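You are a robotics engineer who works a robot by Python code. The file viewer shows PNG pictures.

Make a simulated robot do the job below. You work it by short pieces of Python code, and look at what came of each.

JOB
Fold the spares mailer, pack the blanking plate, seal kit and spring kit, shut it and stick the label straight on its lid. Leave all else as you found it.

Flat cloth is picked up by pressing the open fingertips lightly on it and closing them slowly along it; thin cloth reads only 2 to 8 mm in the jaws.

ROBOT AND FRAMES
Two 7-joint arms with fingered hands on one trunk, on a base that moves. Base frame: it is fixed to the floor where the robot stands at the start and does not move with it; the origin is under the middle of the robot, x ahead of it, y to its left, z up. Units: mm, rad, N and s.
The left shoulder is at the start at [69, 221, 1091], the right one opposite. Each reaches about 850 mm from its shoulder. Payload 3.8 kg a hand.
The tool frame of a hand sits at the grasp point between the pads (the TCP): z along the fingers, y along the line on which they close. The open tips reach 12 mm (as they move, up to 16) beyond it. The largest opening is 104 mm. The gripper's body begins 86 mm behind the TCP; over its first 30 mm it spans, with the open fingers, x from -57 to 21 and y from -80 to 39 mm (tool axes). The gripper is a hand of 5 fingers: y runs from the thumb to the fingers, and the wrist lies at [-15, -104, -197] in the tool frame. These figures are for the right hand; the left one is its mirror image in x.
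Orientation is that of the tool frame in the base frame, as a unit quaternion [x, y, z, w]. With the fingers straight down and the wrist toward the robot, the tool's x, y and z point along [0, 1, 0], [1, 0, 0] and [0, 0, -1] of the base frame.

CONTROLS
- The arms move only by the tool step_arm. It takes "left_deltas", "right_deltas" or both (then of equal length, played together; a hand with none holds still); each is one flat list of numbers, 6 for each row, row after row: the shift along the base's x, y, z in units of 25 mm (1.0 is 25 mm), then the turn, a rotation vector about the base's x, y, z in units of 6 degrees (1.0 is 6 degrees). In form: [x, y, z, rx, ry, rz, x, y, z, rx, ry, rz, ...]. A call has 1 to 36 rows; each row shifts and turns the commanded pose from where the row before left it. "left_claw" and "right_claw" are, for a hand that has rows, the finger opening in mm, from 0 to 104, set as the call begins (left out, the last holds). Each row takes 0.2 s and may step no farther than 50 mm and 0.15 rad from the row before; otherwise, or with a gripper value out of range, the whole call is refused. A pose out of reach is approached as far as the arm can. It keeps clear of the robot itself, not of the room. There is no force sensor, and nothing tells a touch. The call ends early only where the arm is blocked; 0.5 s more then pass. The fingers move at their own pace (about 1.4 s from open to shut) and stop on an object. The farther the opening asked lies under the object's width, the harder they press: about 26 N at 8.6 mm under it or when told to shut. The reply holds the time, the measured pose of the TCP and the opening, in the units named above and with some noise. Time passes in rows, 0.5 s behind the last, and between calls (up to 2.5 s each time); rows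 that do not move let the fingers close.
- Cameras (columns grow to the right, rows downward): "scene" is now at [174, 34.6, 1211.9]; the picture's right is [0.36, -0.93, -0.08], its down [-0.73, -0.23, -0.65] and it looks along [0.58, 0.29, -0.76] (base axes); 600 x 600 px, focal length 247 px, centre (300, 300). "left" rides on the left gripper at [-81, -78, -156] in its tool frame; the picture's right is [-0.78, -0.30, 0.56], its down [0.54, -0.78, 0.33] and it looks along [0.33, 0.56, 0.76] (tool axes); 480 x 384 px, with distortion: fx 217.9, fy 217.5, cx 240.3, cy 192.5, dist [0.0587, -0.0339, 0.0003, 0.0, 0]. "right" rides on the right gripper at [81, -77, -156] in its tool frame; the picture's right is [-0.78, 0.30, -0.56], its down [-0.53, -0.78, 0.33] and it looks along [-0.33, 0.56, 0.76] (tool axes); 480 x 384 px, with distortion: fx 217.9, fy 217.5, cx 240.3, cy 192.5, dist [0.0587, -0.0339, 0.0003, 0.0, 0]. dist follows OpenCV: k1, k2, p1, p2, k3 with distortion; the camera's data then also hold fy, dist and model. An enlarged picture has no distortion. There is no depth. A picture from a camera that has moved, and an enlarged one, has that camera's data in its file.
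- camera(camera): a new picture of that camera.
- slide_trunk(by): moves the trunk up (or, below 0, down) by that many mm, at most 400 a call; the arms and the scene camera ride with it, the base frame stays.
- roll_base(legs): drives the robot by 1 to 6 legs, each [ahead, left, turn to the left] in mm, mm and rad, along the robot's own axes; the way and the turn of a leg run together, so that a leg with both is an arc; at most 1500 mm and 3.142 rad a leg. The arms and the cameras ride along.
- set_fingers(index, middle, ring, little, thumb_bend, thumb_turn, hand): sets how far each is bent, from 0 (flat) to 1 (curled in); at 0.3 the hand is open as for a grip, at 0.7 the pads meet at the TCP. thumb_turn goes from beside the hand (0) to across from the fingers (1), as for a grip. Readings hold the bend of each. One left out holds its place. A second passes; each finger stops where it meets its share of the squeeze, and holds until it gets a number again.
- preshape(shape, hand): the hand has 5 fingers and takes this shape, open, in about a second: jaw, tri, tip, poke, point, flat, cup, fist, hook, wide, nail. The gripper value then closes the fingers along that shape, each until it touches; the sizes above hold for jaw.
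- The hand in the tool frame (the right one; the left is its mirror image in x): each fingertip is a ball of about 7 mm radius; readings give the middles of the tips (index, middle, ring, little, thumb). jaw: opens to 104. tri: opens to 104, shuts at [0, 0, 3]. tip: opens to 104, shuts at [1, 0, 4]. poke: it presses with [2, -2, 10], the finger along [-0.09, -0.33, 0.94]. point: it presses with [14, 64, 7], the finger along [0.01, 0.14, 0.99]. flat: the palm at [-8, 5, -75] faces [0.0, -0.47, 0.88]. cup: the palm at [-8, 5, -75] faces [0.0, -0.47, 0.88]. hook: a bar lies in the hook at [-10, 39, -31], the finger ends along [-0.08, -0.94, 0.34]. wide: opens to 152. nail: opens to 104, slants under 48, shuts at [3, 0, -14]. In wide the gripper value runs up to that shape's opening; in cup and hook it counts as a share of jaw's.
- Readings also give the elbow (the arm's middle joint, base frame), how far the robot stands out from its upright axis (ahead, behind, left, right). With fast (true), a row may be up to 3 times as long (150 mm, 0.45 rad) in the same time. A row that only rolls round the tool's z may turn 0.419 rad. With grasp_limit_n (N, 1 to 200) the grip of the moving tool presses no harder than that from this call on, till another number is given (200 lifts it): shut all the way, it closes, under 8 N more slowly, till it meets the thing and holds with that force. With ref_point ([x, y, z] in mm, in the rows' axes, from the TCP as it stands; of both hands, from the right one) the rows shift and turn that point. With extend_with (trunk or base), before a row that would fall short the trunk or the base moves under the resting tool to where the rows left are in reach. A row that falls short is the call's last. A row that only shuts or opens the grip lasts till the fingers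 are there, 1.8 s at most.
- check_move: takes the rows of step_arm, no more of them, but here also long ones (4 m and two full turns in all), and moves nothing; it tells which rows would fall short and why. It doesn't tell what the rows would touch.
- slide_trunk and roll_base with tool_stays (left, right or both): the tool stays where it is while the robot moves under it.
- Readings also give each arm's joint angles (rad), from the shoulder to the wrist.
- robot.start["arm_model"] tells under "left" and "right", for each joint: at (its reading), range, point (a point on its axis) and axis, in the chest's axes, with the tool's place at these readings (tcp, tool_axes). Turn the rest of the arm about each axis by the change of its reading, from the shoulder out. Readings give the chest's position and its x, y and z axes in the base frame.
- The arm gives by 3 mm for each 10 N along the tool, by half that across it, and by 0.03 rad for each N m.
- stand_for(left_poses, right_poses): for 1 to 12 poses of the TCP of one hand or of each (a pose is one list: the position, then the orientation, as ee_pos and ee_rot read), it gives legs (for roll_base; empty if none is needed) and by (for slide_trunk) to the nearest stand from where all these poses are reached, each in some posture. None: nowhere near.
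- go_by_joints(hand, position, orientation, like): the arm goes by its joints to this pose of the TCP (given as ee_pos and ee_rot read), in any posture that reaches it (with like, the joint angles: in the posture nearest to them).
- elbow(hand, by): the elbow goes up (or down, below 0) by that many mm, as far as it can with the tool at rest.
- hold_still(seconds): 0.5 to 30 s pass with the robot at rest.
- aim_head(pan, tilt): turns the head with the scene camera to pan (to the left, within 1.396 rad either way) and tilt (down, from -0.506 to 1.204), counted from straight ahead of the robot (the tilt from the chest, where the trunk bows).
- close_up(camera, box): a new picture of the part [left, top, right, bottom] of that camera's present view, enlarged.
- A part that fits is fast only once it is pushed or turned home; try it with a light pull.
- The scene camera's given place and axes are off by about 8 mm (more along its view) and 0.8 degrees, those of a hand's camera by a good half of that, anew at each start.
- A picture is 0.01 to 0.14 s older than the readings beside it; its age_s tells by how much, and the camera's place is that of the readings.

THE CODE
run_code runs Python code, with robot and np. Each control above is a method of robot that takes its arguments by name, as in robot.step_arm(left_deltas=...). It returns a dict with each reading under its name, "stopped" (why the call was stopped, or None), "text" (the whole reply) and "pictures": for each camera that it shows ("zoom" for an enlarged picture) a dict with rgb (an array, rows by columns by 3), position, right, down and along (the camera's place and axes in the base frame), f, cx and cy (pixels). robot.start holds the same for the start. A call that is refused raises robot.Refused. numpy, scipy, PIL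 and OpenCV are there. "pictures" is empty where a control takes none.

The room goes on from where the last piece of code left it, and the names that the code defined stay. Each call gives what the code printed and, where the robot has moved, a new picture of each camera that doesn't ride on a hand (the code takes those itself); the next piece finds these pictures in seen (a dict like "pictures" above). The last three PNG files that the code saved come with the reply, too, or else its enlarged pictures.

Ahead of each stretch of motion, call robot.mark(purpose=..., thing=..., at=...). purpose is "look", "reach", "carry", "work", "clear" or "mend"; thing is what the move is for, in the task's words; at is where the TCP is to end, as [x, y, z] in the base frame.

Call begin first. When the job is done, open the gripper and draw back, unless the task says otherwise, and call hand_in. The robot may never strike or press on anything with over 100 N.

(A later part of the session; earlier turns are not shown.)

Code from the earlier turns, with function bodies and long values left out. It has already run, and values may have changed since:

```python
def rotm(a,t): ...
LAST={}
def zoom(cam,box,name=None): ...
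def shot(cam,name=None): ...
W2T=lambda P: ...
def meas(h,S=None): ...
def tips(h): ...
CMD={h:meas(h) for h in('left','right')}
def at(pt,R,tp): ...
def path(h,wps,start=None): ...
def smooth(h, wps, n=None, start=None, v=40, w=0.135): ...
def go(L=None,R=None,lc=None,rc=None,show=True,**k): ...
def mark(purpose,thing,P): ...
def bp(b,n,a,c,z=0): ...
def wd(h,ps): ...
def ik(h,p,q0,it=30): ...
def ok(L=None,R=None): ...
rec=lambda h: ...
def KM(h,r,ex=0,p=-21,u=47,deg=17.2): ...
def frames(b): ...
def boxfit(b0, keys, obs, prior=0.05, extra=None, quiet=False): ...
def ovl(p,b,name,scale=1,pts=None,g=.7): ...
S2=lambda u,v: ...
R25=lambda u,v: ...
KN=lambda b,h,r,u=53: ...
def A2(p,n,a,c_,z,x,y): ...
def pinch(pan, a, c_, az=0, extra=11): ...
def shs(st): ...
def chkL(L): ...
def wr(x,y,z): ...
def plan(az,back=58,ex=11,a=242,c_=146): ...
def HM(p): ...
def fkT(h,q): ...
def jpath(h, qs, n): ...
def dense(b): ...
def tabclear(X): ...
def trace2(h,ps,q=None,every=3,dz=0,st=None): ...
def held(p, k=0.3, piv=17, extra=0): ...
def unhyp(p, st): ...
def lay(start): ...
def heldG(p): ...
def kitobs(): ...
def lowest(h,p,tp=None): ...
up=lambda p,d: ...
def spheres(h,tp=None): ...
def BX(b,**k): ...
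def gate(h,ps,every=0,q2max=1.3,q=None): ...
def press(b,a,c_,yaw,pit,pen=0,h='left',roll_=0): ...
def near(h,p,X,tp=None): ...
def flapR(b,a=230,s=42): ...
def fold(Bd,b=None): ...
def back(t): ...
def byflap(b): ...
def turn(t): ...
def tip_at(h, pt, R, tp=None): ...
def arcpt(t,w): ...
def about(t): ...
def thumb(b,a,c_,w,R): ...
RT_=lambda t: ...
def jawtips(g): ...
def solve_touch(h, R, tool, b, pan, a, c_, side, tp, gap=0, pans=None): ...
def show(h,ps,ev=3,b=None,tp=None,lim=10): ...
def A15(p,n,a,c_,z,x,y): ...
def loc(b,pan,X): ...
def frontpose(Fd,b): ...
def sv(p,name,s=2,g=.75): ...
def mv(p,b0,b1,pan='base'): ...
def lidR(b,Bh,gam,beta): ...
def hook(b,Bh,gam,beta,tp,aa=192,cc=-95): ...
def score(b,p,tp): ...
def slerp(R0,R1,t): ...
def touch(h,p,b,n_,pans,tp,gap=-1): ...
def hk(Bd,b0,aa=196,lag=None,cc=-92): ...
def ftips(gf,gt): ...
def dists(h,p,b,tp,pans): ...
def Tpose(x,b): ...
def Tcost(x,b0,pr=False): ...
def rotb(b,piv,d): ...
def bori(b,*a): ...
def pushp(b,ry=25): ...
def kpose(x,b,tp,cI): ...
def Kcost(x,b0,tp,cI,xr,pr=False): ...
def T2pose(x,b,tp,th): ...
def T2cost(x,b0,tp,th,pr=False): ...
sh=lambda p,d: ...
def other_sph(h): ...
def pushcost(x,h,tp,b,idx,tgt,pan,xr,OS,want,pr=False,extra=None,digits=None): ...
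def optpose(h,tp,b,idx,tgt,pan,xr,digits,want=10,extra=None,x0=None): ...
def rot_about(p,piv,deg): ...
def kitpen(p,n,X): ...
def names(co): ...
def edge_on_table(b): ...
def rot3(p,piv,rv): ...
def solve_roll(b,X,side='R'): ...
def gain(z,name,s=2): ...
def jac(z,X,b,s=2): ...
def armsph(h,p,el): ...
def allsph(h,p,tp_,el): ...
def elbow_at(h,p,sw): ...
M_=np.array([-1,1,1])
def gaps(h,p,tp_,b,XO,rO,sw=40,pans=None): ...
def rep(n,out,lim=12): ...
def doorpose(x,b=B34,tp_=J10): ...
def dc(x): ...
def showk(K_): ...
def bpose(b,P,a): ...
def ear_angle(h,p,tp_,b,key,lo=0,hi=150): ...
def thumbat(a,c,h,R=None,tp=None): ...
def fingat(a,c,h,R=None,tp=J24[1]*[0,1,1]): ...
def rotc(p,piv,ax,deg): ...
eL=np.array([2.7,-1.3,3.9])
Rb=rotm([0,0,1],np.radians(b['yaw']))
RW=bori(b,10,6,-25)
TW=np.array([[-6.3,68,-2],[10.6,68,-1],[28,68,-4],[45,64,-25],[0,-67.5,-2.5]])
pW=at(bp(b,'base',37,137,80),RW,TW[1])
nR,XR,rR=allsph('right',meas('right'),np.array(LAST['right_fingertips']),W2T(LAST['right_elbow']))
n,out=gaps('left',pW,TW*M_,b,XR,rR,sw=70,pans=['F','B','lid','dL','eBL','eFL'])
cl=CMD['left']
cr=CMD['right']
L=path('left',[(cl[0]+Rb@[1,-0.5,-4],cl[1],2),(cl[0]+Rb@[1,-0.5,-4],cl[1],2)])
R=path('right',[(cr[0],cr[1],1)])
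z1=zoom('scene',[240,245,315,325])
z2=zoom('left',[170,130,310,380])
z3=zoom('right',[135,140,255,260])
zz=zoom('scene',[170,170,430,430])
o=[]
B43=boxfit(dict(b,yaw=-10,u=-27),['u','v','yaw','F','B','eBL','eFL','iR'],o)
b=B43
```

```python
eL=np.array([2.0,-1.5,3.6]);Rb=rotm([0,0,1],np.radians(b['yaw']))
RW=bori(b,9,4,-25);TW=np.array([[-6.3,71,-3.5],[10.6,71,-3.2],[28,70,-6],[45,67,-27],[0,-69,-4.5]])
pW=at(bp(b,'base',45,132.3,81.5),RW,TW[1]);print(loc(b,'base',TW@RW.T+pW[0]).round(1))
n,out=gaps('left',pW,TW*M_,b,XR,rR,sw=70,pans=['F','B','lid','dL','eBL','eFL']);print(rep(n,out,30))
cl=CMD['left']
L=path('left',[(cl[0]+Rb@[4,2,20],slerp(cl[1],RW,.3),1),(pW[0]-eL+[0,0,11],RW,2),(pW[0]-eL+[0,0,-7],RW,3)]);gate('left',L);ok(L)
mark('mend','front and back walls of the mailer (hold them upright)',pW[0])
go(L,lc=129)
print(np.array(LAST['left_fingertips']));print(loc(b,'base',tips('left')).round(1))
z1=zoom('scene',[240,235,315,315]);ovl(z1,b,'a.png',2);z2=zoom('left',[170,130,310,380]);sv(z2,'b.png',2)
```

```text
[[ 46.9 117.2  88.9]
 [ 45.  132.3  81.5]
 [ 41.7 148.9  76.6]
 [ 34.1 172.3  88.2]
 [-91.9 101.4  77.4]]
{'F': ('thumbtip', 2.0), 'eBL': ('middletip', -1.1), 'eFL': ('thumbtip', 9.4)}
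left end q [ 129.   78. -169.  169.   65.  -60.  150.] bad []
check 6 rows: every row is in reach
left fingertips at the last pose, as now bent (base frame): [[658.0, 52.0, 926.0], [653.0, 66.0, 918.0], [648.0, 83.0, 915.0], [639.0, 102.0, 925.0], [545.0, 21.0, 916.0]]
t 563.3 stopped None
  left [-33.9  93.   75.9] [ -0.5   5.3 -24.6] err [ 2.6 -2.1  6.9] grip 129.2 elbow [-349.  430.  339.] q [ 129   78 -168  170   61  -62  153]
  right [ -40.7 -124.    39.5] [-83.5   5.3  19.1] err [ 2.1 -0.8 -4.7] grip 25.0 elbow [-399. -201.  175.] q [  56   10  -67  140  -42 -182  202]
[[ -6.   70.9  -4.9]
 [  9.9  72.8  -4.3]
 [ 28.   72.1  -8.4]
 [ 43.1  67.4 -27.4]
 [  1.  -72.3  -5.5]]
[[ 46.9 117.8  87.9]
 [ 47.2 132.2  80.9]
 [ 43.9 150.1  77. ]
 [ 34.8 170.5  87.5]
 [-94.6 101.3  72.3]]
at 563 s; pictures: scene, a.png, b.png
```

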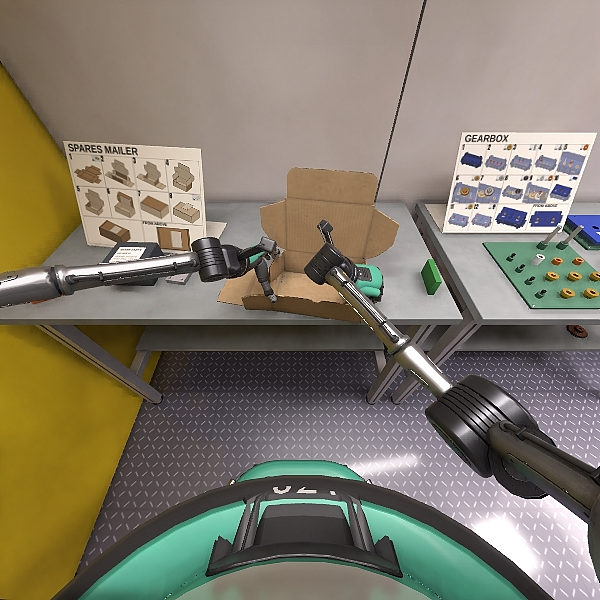

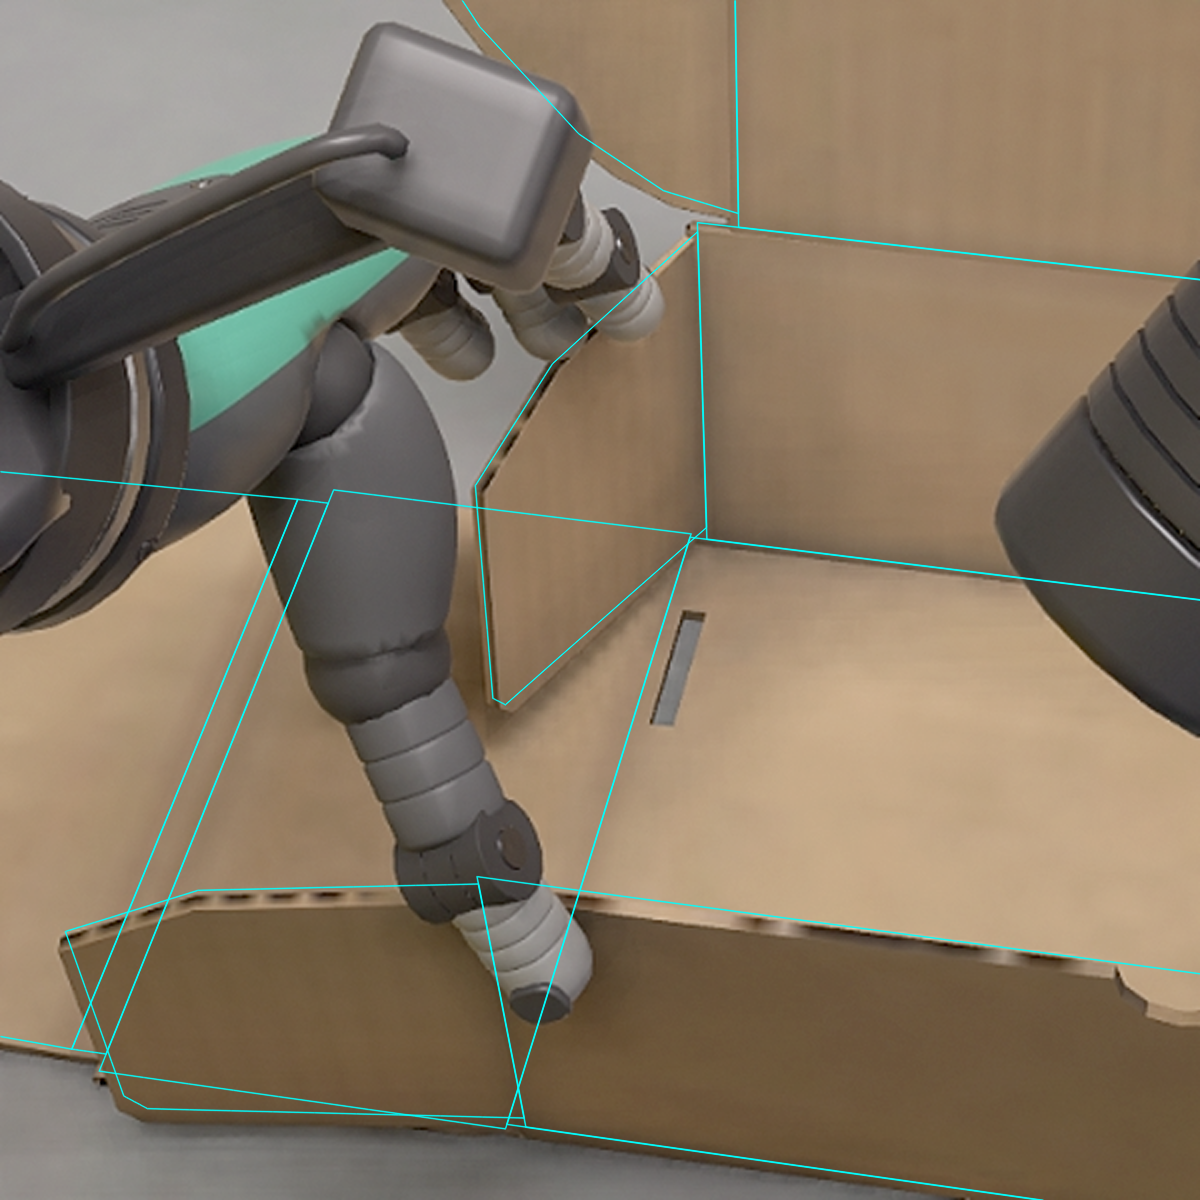

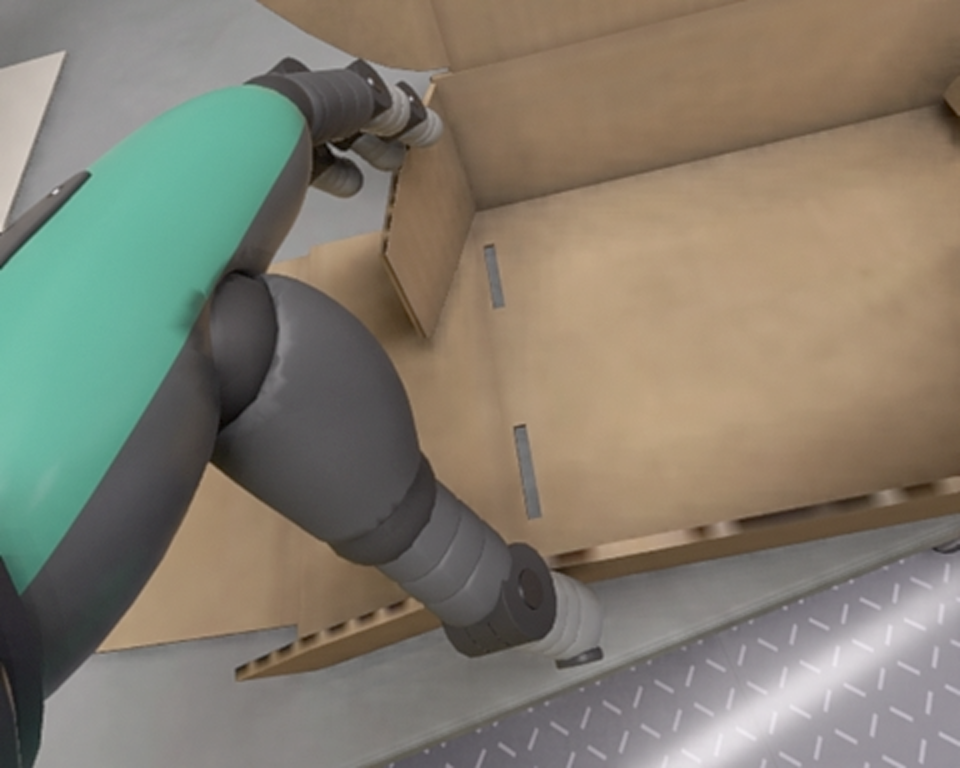

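```python
cl=CMD['left']
L=path('left',[(cl[0]+Rb@[0,0.5,-4],cl[1],2),(cl[0]+Rb@[0,0.5,-4],cl[1],1)])
mark('work','front and back walls of the mailer (hold them upright)',L[-1][0])
go(L,lc=110)
print(np.array(LAST['left_fingertips']));print(loc(b,'base',tips('left')).round(1));print(np.array(LAST['right_fingertips']))
z1=zoom('scene',[240,235,315,315]);ovl(z1,dict(b,F=90,B=90),'a.png',2);z2=zoom('left',[170,130,310,380]);sv(z2,'b.png',2);z3=zoom('right',[135,140,255,260]);gain(z3,'c.png')
```

```text
t 564.4 stopped None
  left [-36.9  93.8  68.8] [ -0.7   4.7 -24.7] err [-0.5 -1.8  3.8] grip 102.4 elbow [-348.  432.  341.] q [ 128   77 -168  169   62  -61  153]
  right [ -40.4 -124.2   39.5] [-83.7   5.3  19.1] err [ 2.4 -1.  -4.7] grip 25.1 elbow [-399. -201.  175.] q [  57   10  -67  140  -42 -182  202]
[[ -5.4  47.5   4.9]
 [ 11.   58.6   1.5]
 [ 27.9  61.   -1.2]
 [ 41.5  54.3 -17.9]
 [ -0.3 -46.2   3.5]]
[[ 22.3 110.9  69. ]
 [ 30.9 128.8  66.2]
 [ 31.  145.5  61.7]
 [ 20.6 163.4  70.6]
 [-70.7 101.1  60.5]]
[[  4.5  23.    3.6]
 [-11.2  18.1   3.8]
 [-27.9  14.8   0.4]
 [-44.   17.4 -13.4]
 [  5.6 -18.    3.2]]
at 565 s; pictures: scene, a.png, b.png, c.png
```

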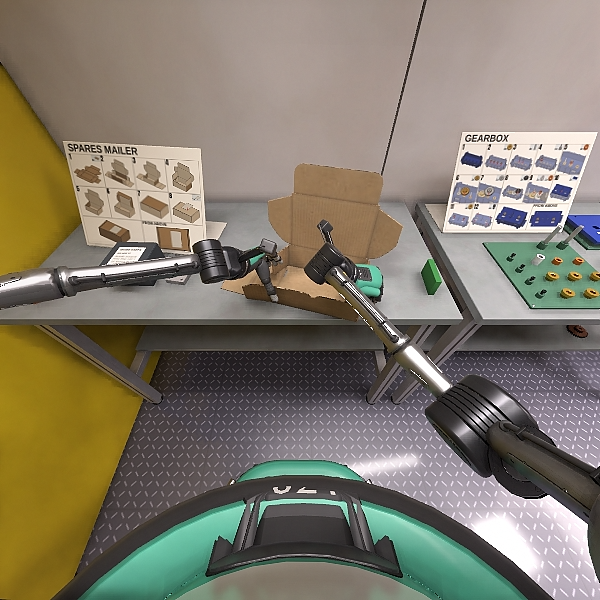

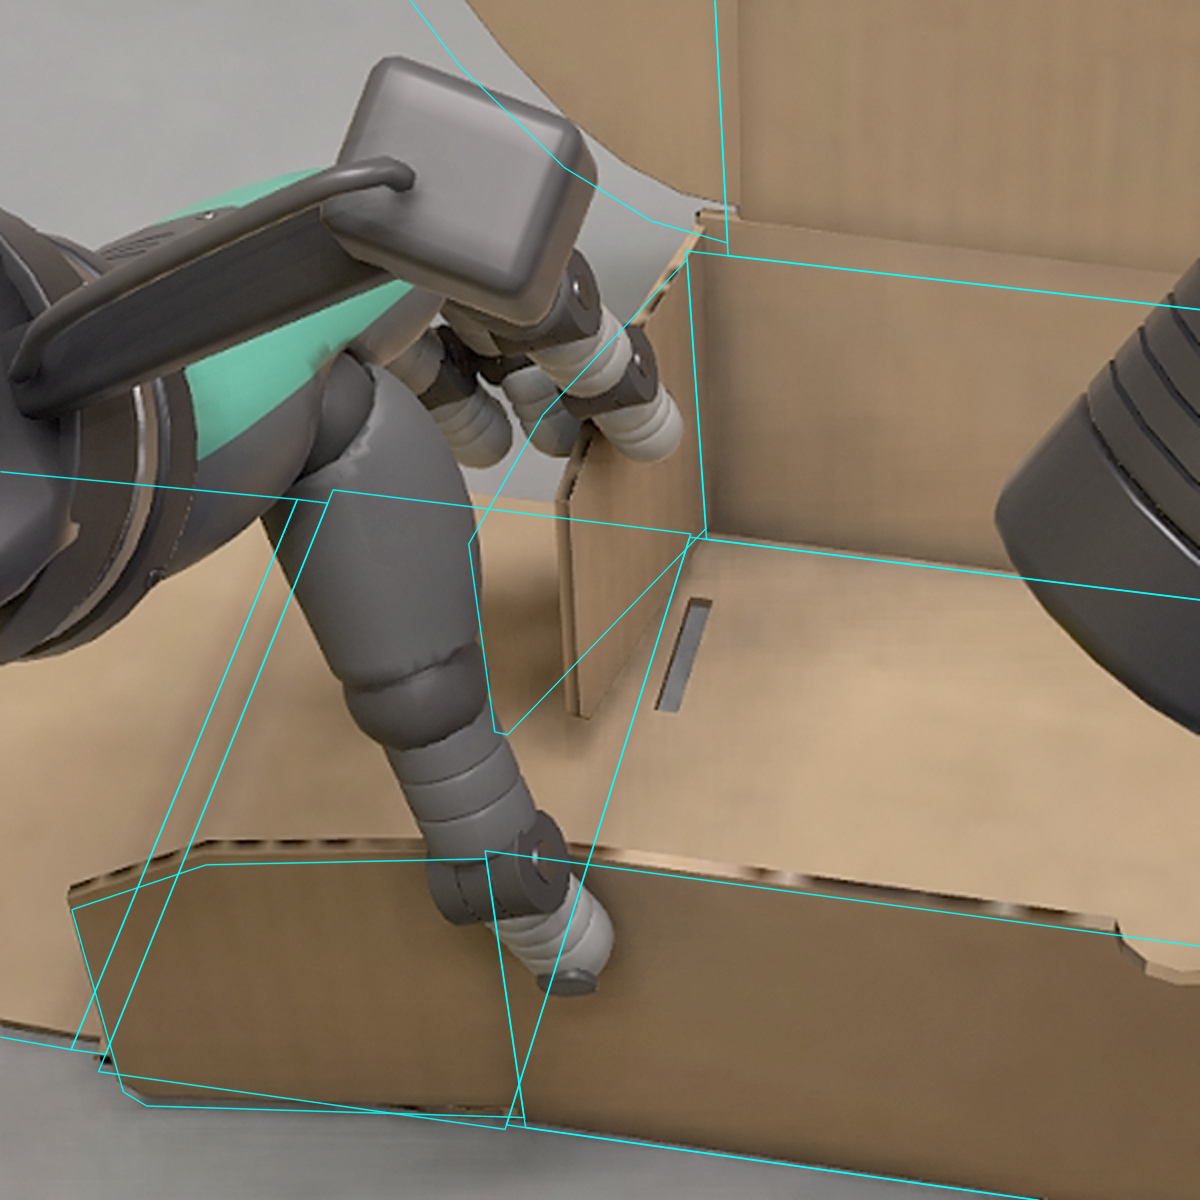

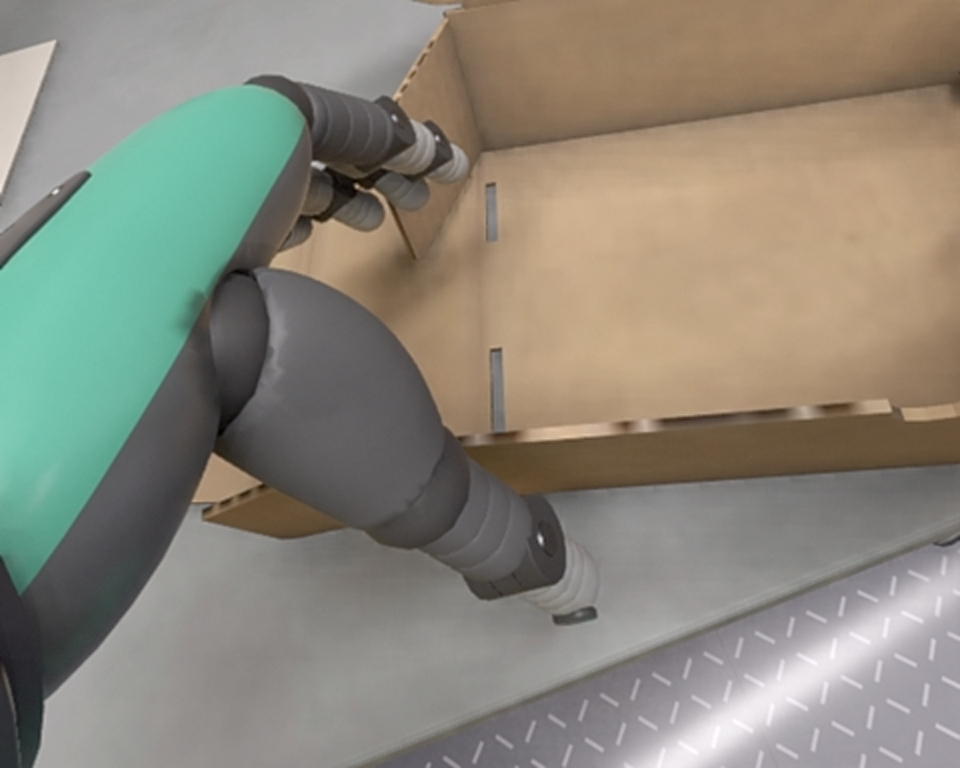

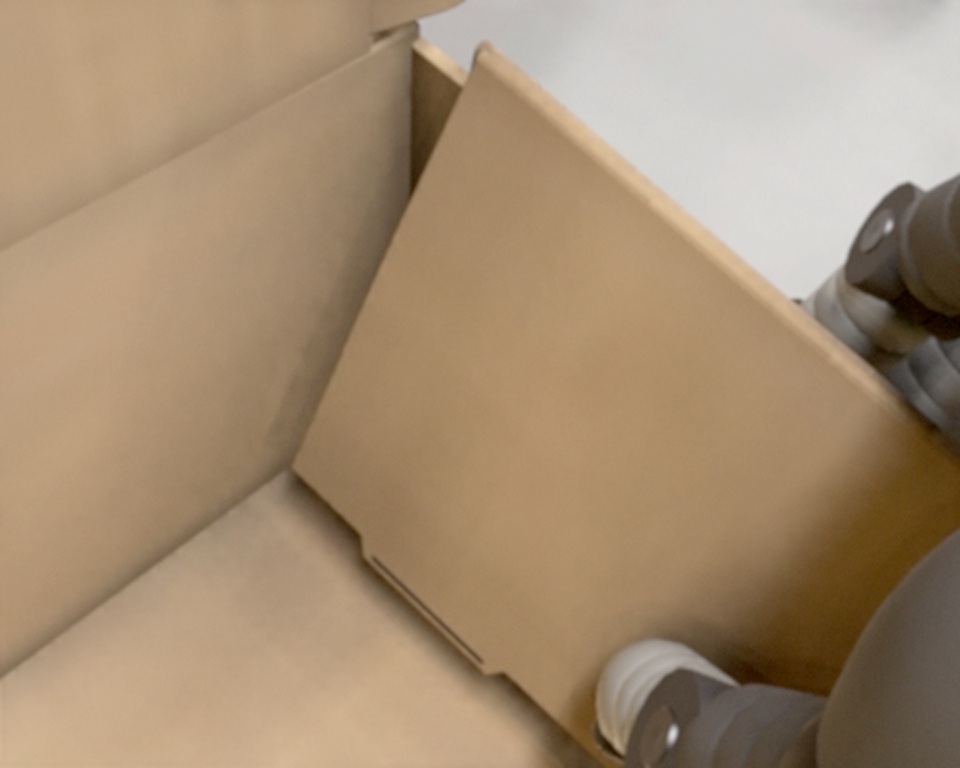

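```python
zz=zoom('scene',[170,150,430,410]);z1=zoom('scene',[240,230,315,310]);sv(zz,'a.png',2);sv(z1,'b.png',2)
r=robot.check_move(left_deltas=[0,0,0,0,0,0]);print(r['text'][:200])
```

```text
every row is in reach
left fingertips at the last pose, as now bent (base frame): [[661.0, 54.0, 925.0], [658.0, 69.0, 916.0], [653.0, 85.0, 912.0], [641.0, 104.0, 923.0], [540.0, 21.0, 914.0]]
at 565 s; pictures: scene, a.png, b.png
```

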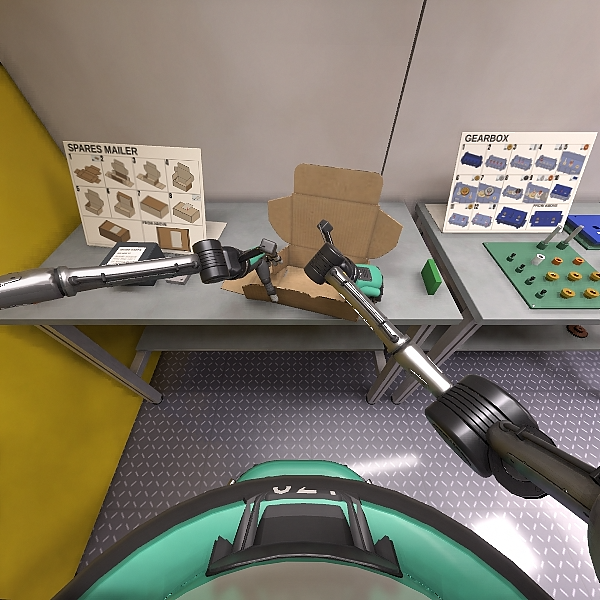

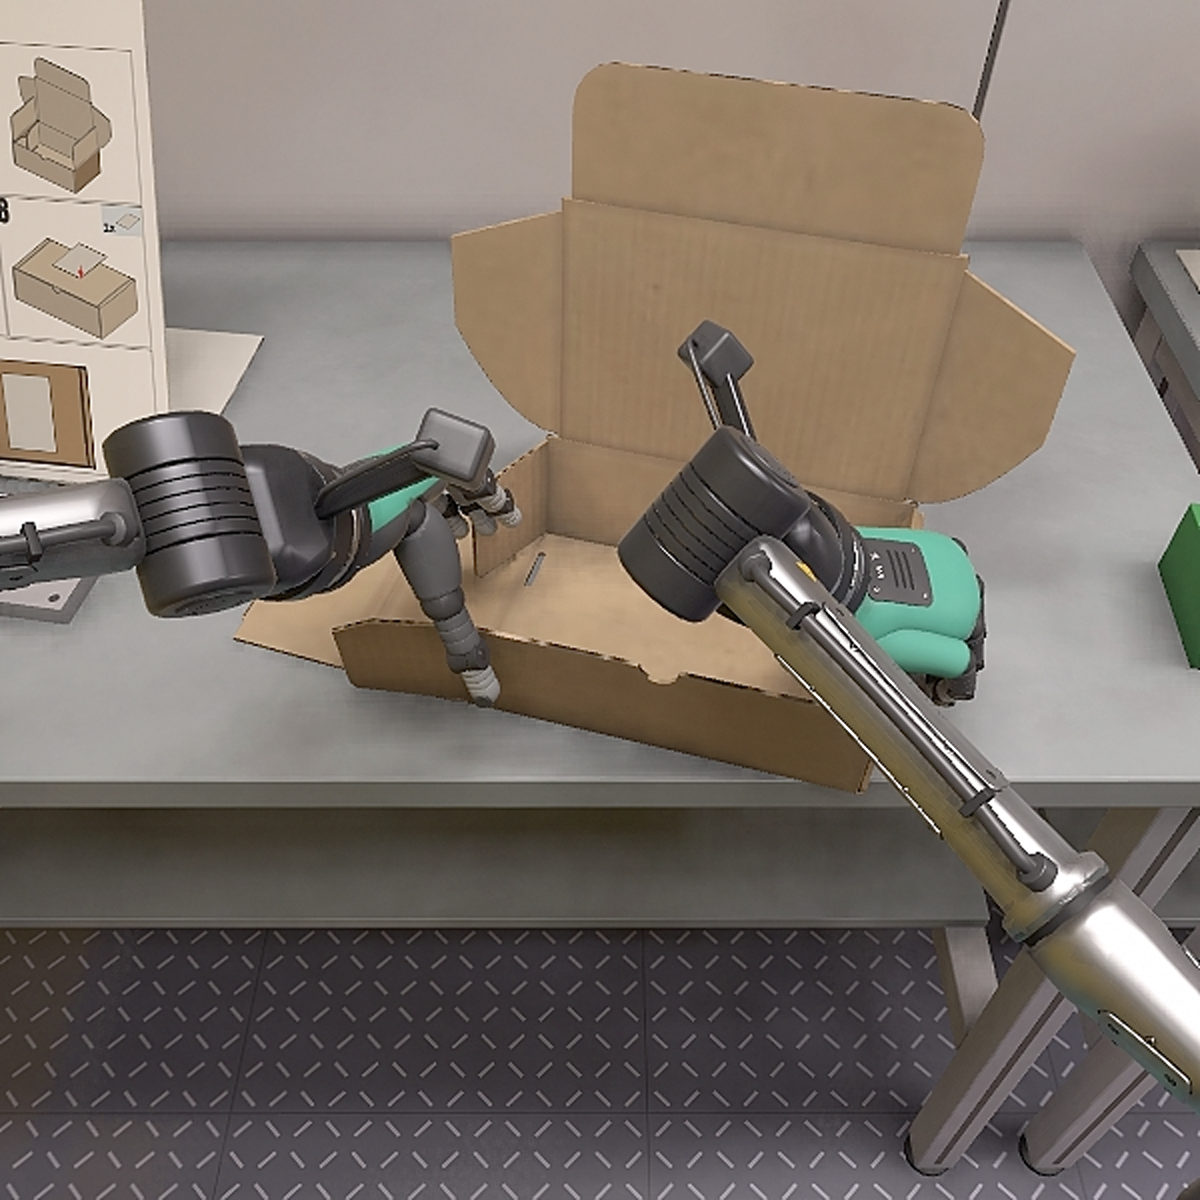

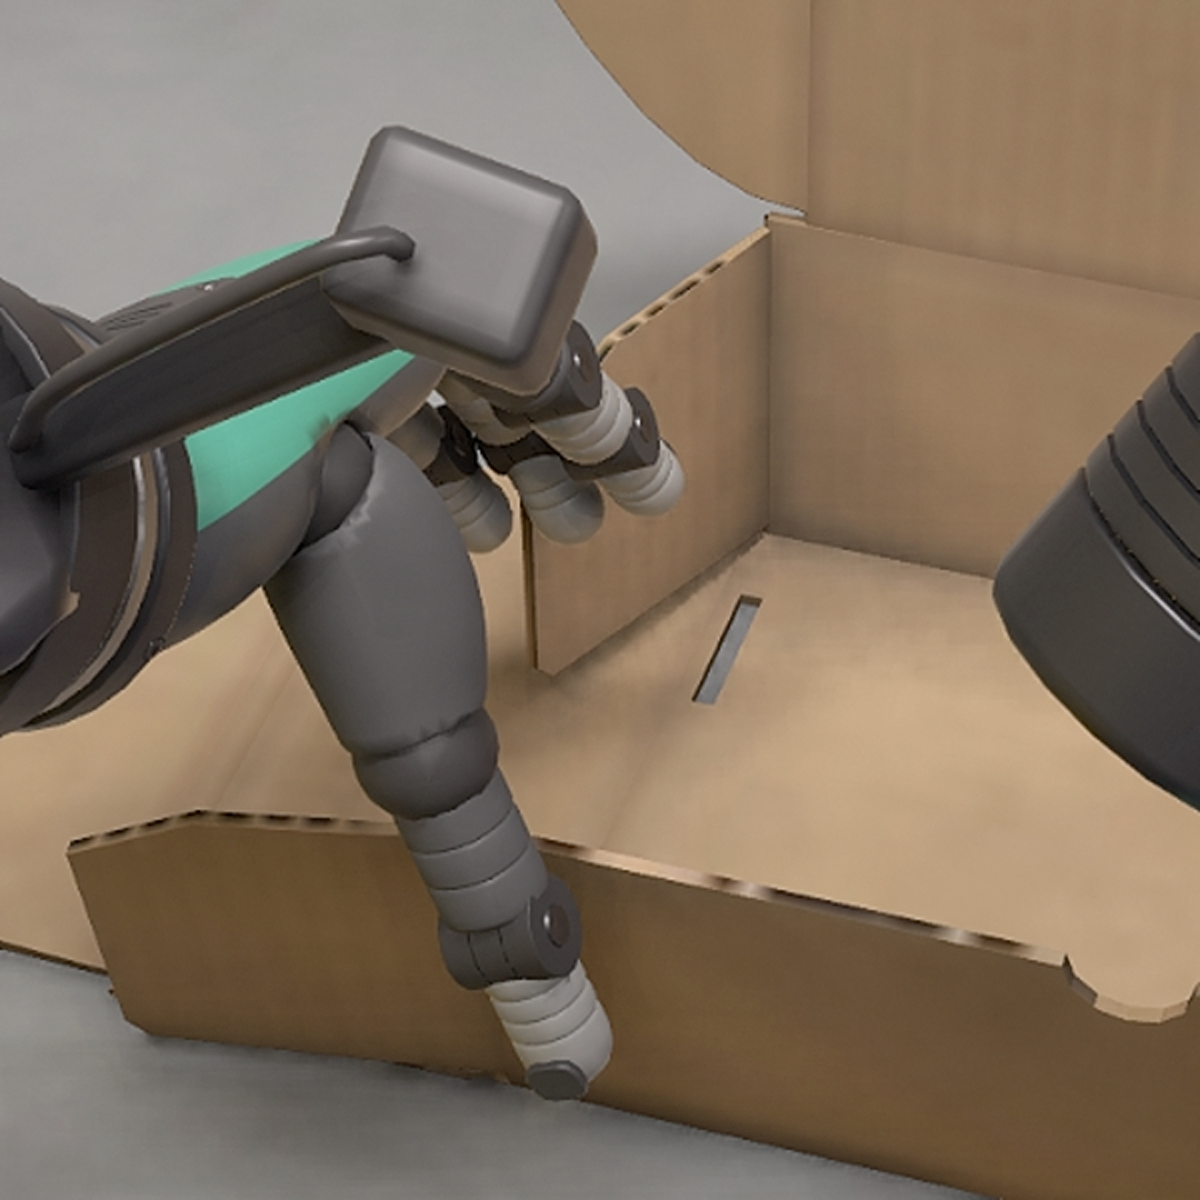

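```python
o=[]
A2(z1,'B',151,115.5,0,766,216);A2(z1,'eBL',83,186.5,0,533,668);A2(z1,'eFL',-133,186.5,0,68,850);A2(z1,'eFL',-145.5,162,0,200,815);A2(z1,'base',27,112,1.3,703,702);A2(z1,'base',53,112,1.3,751,597);A2(z1,'F',-76,115.5,-1.3,510,1083);A2(z1,'F',-151,13,0,1066,960)
A2(zz,'lid',299,107.5,0,563,198);A2(zz,'lid',299,-107.5,0,968,257);A2(zz,'F',-76,-115.5,-1.3,858,792);A2(zz,'iL',-70,274,0,233,639);A2(zz,'dL',268,173.5,0,451,238);A2(zz,'dR',268,-173.5,0,1076,353)
A2(z2,'B',151,115.5,0,445,12);A2(z2,'eBL',83,186.5,0,412,257);A2(z2,'base',27,112,1.3,492,240);A2(z2,'base',53,112,1.3,491,183);A2(z2,'base',-27,112,1.3,496,349);A2(z2,'F',-151,13,0,889,403)
A2(z3,'iR',73,-201,-1.3,483,52);A2(z3,'B',151,-116,0,417,27);A2(z3,'iR',70,-274,-1.3,292,467);A2(z3,'iR',29,-276.5,-1.3,484,674)
B44=boxfit(dict(b,yaw=-16,u=-17),['u','v','yaw','F','B','eBL','eFL','iR','lid','dL','dR'],o);b=B44
print(loc(b,'base',tips('right')).round(1));ovl(z1,b,'a.png',2)
```

```text
{'u': -17.0, 'v': -20.3, 'yaw': -16.2, 'F': 85.8, 'B': 82.9, 'eBL': 67.4, 'eFL': -7.8, 'iR': 111.2, 'lid': -0.6, 'dL': 1.2, 'dR': 20.2}
res [2.3 0.7 2.4 2.2 5.3 4.8 2.2 5.6 0.4 0.7 1.2 0.4 0.2 0.7 1.4 1.2 2.5 2.4 2.8 3.7 2.5 1.5 0.5 4.7]
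[[  20.3 -125.6   38.2]
 [   5.  -127.2   32.4]
 [ -11.8 -130.8   29.9]
 [ -29.3 -140.1   37.8]
 [   5.5  -87.4   35.2]]
at 565 s; pictures: a.png
```

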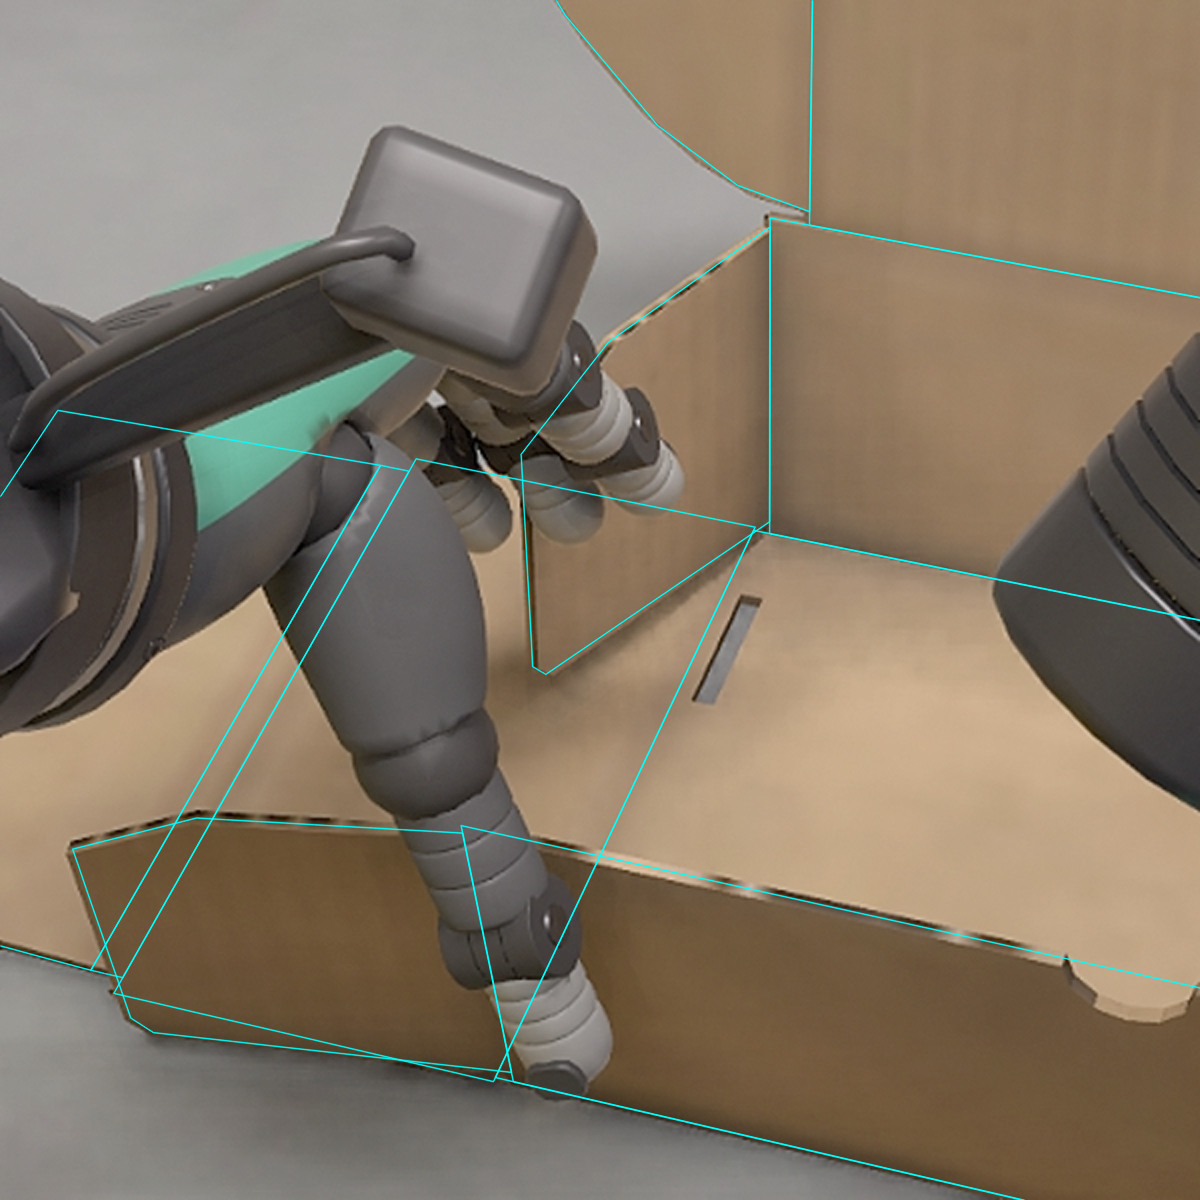

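```python
nR,XR,rR=allsph('right',meas('right'),np.array(LAST['right_fingertips']),W2T(LAST['right_elbow']))
J30=jawtips(30)
for ang in [(-88,10,20),(-88,0,20),(-88,15,10),(-95,10,15),(-80,10,20),(-88,20,20)]:
    p=bpose(b,(24,129,46),ang)
    n,out=gaps('left',p,J30,b,XR,rR,sw=70,pans=['F','B','lid','dL','eBL','eFL'])
    q=LAST['left_joint angles']
    L=smooth('left',[(CMD['left'][0]+[0,0,45],slerp(CMD['left'][1],p[1],.15)),(p[0]+[-10,0,60],slerp(CMD['left'][1],p[1],.85)),p]);q,bad=gate('left',L)
    print(ang,len(L),loc(b,'base',(J30*M_)@p[1].T+p[0]).round(0).tolist(),rep(n,out,20),wd('left',[p]))
```

```text
left end q [ 126.    8. -131.   19.  221. -121. -212.] bad []
(-88, 10, 20) 14 [[20.0, 106.0, 44.0], [36.0, 108.0, 50.0], [50.0, 109.0, 59.0], [60.0, 112.0, 77.0], [24.0, 151.0, 39.0]] {'B': ('littletip', 17.3), 'lid': ('littletip', 17.7), 'dL': ('littletip', 17.6), 'eBL': ('thumbtip', 2.6)} [623.]
left end q [ 129.   25. -151.   59.  214. -102. -188.] bad []
(-88, 0, 20) 15 [[20.0, 107.0, 40.0], [36.0, 107.0, 46.0], [50.0, 107.0, 55.0], [60.0, 107.0, 74.0], [24.0, 152.0, 43.0]] {'B': ('littletip', 16.7), 'lid': ('littletip', 17.0), 'dL': ('littletip', 17.7), 'eBL': ('thumbtip', 3.2)} [610.]
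left end q [ 104.   31. -111.   38.  200. -121. -172.] bad [(4, np.float64(0.0), np.float64(0.78), np.float64(0.62)), (12, np.float64(0.08), np.float64(0.31), np.float64(0.13)), (13, np.float64(0.25), np.float64(0.31), np.float64(0.22))]
(-88, 15, 10) 14 [[20.0, 106.0, 47.0], [36.0, 108.0, 50.0], [52.0, 109.0, 57.0], [64.0, 113.0, 73.0], [24.0, 151.0, 37.0]] {'B': ('littletip', 12.5), 'lid': ('littletip', 13.7), 'dL': ('little', 13.7), 'eBL': ('littletip', 1.8)} [660.]
left end q [ 149.  -10. -115.    3.  208. -162. -233.] bad [(4, np.float64(0.0), np.float64(0.76), np.float64(0.62)), (13, np.float64(0.14), np.float64(0.05), np.float64(0.34)), (14, np.float64(0.2), np.float64(-0.1), np.float64(0.32))]
(-95, 10, 15) 15 [[17.0, 107.0, 45.0], [34.0, 106.0, 49.0], [48.0, 105.0, 57.0], [59.0, 107.0, 74.0], [27.0, 151.0, 39.0]] {'B': ('littletip', 17.1), 'lid': ('littletip', 17.3), 'dL': ('littletip', 17.9), 'eBL': ('thumbtip', 3.4)} [654.]
left end q [ 157.   18. -256.   69.   42.   85.   88.] bad []
(-80, 10, 20) 13 [[24.0, 106.0, 44.0], [39.0, 110.0, 50.0], [53.0, 113.0, 59.0], [62.0, 117.0, 77.0], [21.0, 151.0, 39.0]] {'B': ('littletip', 15.3), 'lid': ('littletip', 17.1), 'dL': ('littletip', 15.7), 'eBL': ('littletip', 0.1)} [604.]
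left end q [ 155.   23. -256.   39.   51.  116.   74.] bad [(13, np.float64(0.21), np.float64(0.23), np.float64(0.16))]
(-88, 20, 20) 14 [[20.0, 106.0, 48.0], [36.0, 109.0, 54.0], [50.0, 111.0, 63.0], [59.0, 118.0, 80.0], [24.0, 150.0, 36.0]] {'B': ('littletip', 18.0), 'lid': ('littletip', 19.7), 'dL': ('littletip', 17.8), 'eBL': ('thumbtip', 1.5)} [638.]
at 565 s; pictures: none, as the robot has not moved
```

```python
bE=dict(b,u=-45,v=-18,yaw=-2.)
pE=bpose(bE,(20,132,112),(-82,5,15));cl=CMD['left']
L=smooth('left',[(cl[0]+[-12,4,42],slerp(cl[1],pE[1],.1)),((cl[0]+pE[0])/2+[-20,10,38],slerp(cl[1],pE[1],.55)),(pE[0]-eL,pE[1])],n=12)
for i,p in enumerate(L):
    g=max(34,104-15*i)
    n,out=gaps('left',(p[0]+eL,p[1]),jawtips(g),b if i<3 else bE,XR,rR,sw=70,pans=['F','B','lid','dL','eBL','eFL']);print(i,rep(n,out,15))
gate('left',L,3);ok(L)
```

```text
0 {}
1 {}
2 {}
3 {}
4 {}
5 {}
6 {}
7 {}
8 {}
9 {}
10 {}
11 {}
   0 [ 139.   84. -173.  178.   75.  -59.  136.] elbow [-355.  448.  365.] wd [437.]
   3 [ 159.   85. -191.  176.  109.  -40.   79.] elbow [-354.  452.  402.] wd [442.]
   6 [ 170.   82. -203.  169.  167.  -32.   -7.] elbow [-347.  446.  423.] wd [457.]
   9 [ 155.   78. -183.  155.  195.  -51.  -77.] elbow [-339.  435.  396.] wd [485.]
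   11 [ 148.   71. -174.  141.  203.  -65. -113.] elbow [-328.  419.  381.] wd [510.]
left end q [ 148.   71. -174.  141.  203.  -65. -113.] bad []
check 12 rows: every row is in reach
left fingertips at the last pose, as now bent (base frame): [[628.0, 5.0, 966.0], [645.0, 12.0, 969.0], [658.0, 19.0, 977.0], [665.0, 29.0, 999.0], [581.0, 122.0, 958.0]]
at 565 s; pictures: scene
```

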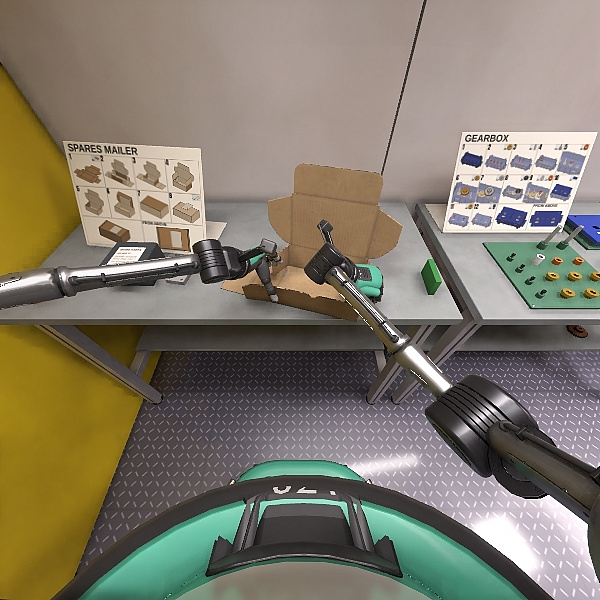

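```python
mark('mend','back ear of the mailer (to pull the back wall upright)',pE[0])
go(L[:3],show=False)
cr=CMD['right'];R=path('right',[(cr[0]+[-4,0,0],cr[1],4)])
go(L[3:],R,lc=36,rc=0)
print(np.array(LAST['left_fingertips']));print(np.array(LAST['right_fingertips']))
zz=zoom('scene',[170,170,430,430]);pl=shot('left');pr=shot('right')
ovl(zz,bE,'a.png',2);ovl(pl,bE,'b.png',2);sv(pr,'c.png',2)
```

```text
t 570.0 stopped None
  left [-20.9 113.9 113.3] [-84.1   5.6  15.3] err [ 1.5 -0.9  3.4] grip 36.9 elbow [-331.  420.  374.] q [ 145   71 -168  142  199  -67 -112]
  right [ -42.9 -123.2   38.3] [-83.4   5.4  19.1] err [ 3.9 -0.  -5.9] grip 15.9 elbow [-401. -200.  176.] q [  56   10  -68  141  -42 -182  202]
[[ -6.7  24.6   4.2]
 [ 11.2  24.8   3.7]
 [ 27.   26.1   0.4]
 [ 41.8  27.5 -12.2]
 [ -0.8 -26.5   2.6]]
[[  3.5  19.7   5.1]
 [-11.6  12.    2.3]
 [-28.1  11.2  -0.1]
 [-43.4  12.1 -12.6]
 [ 10.9  -8.7   0.3]]
at 570 s; pictures: scene, a.png, b.png, c.png
```

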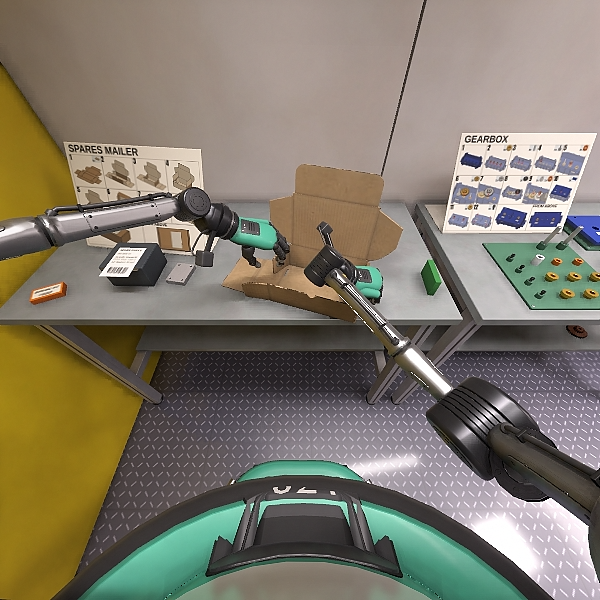

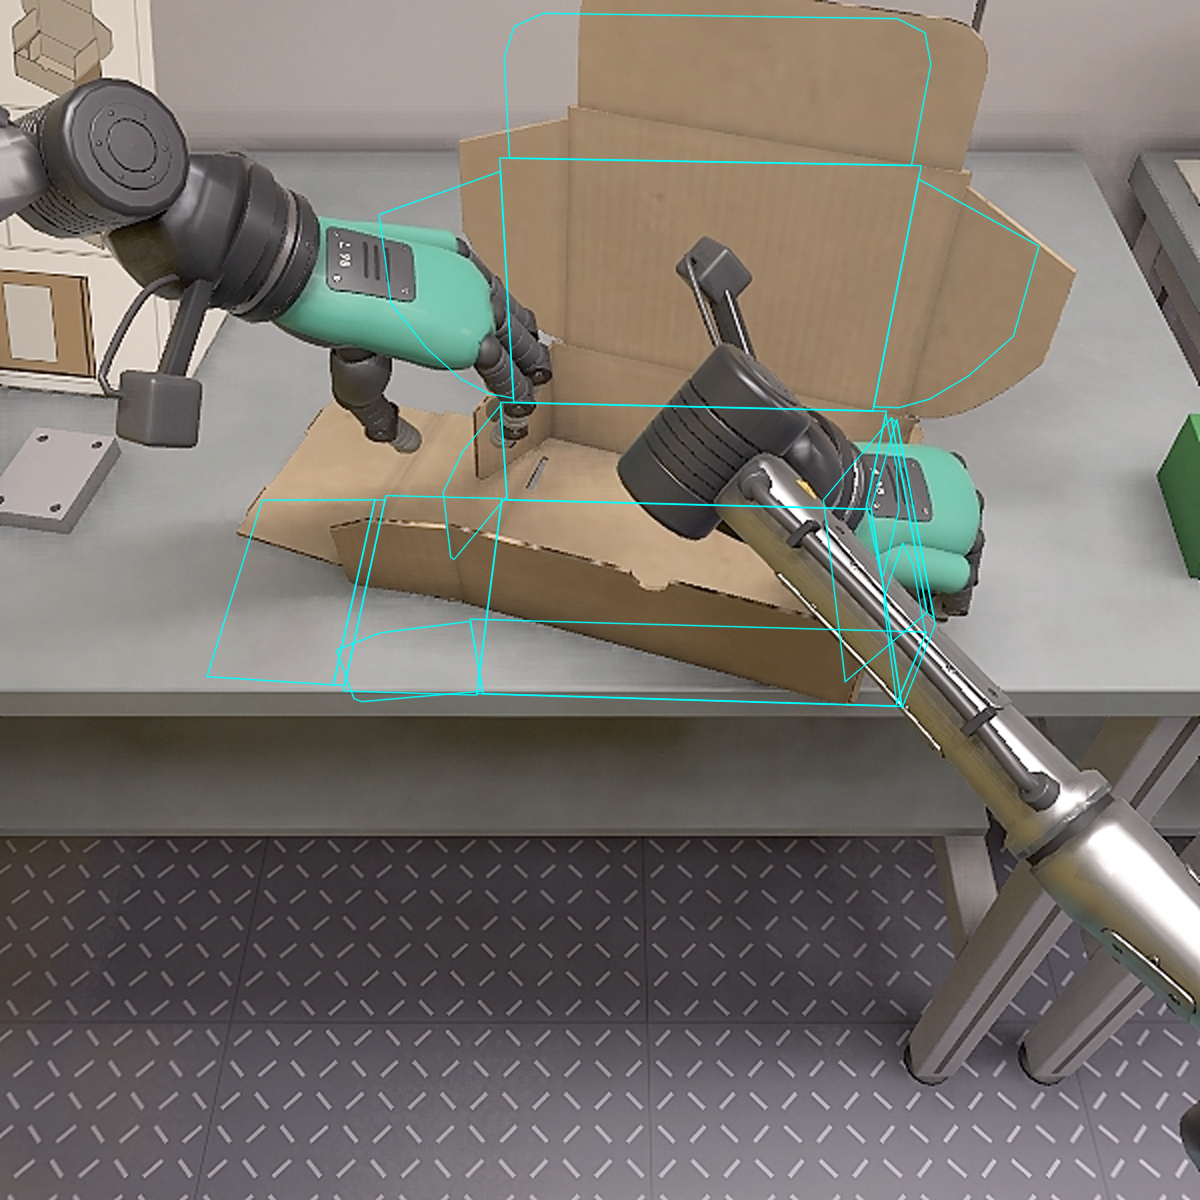

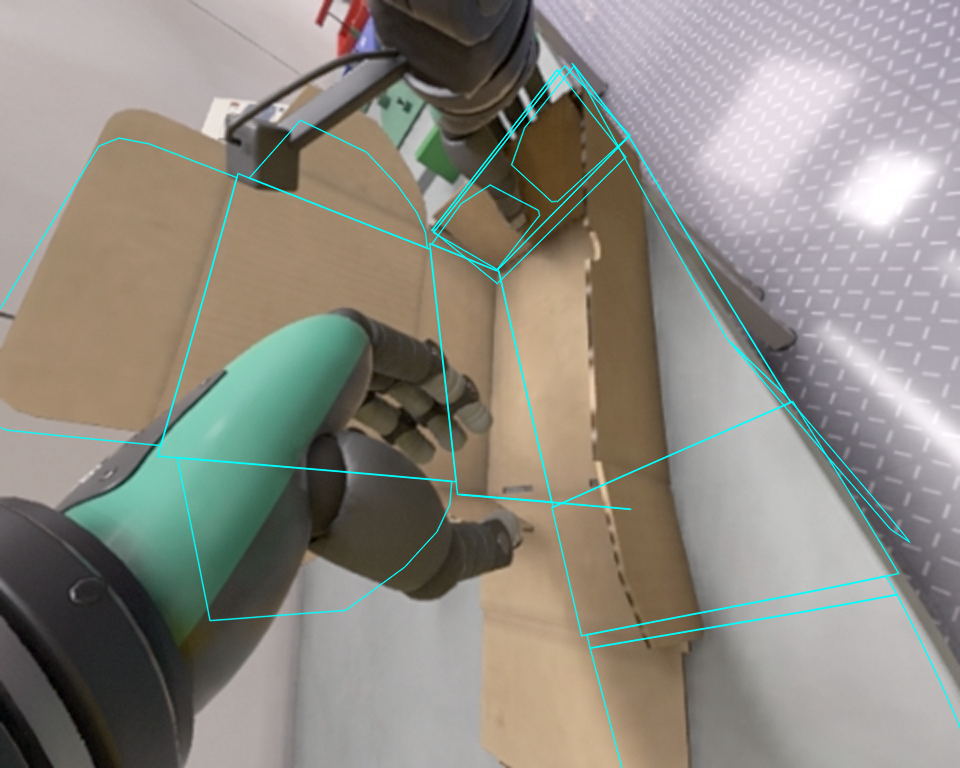

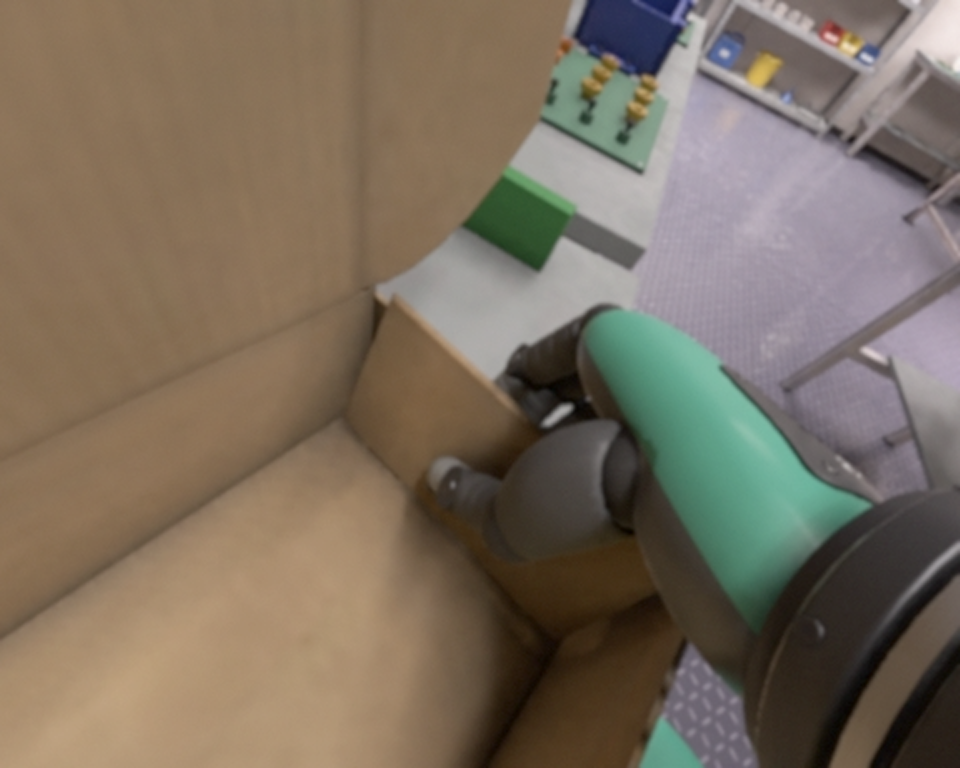

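```python
z1=zoom('scene',[240,230,315,310]);z3=zoom('right',[150,125,290,330]);z2=zoom('left',[200,30,330,150]);sv(z1,'a.png',2);gain(z3,'b.png');gain(z2,'c.png')
```

```text
at 570 s; pictures: a.png, b.png, c.png
```

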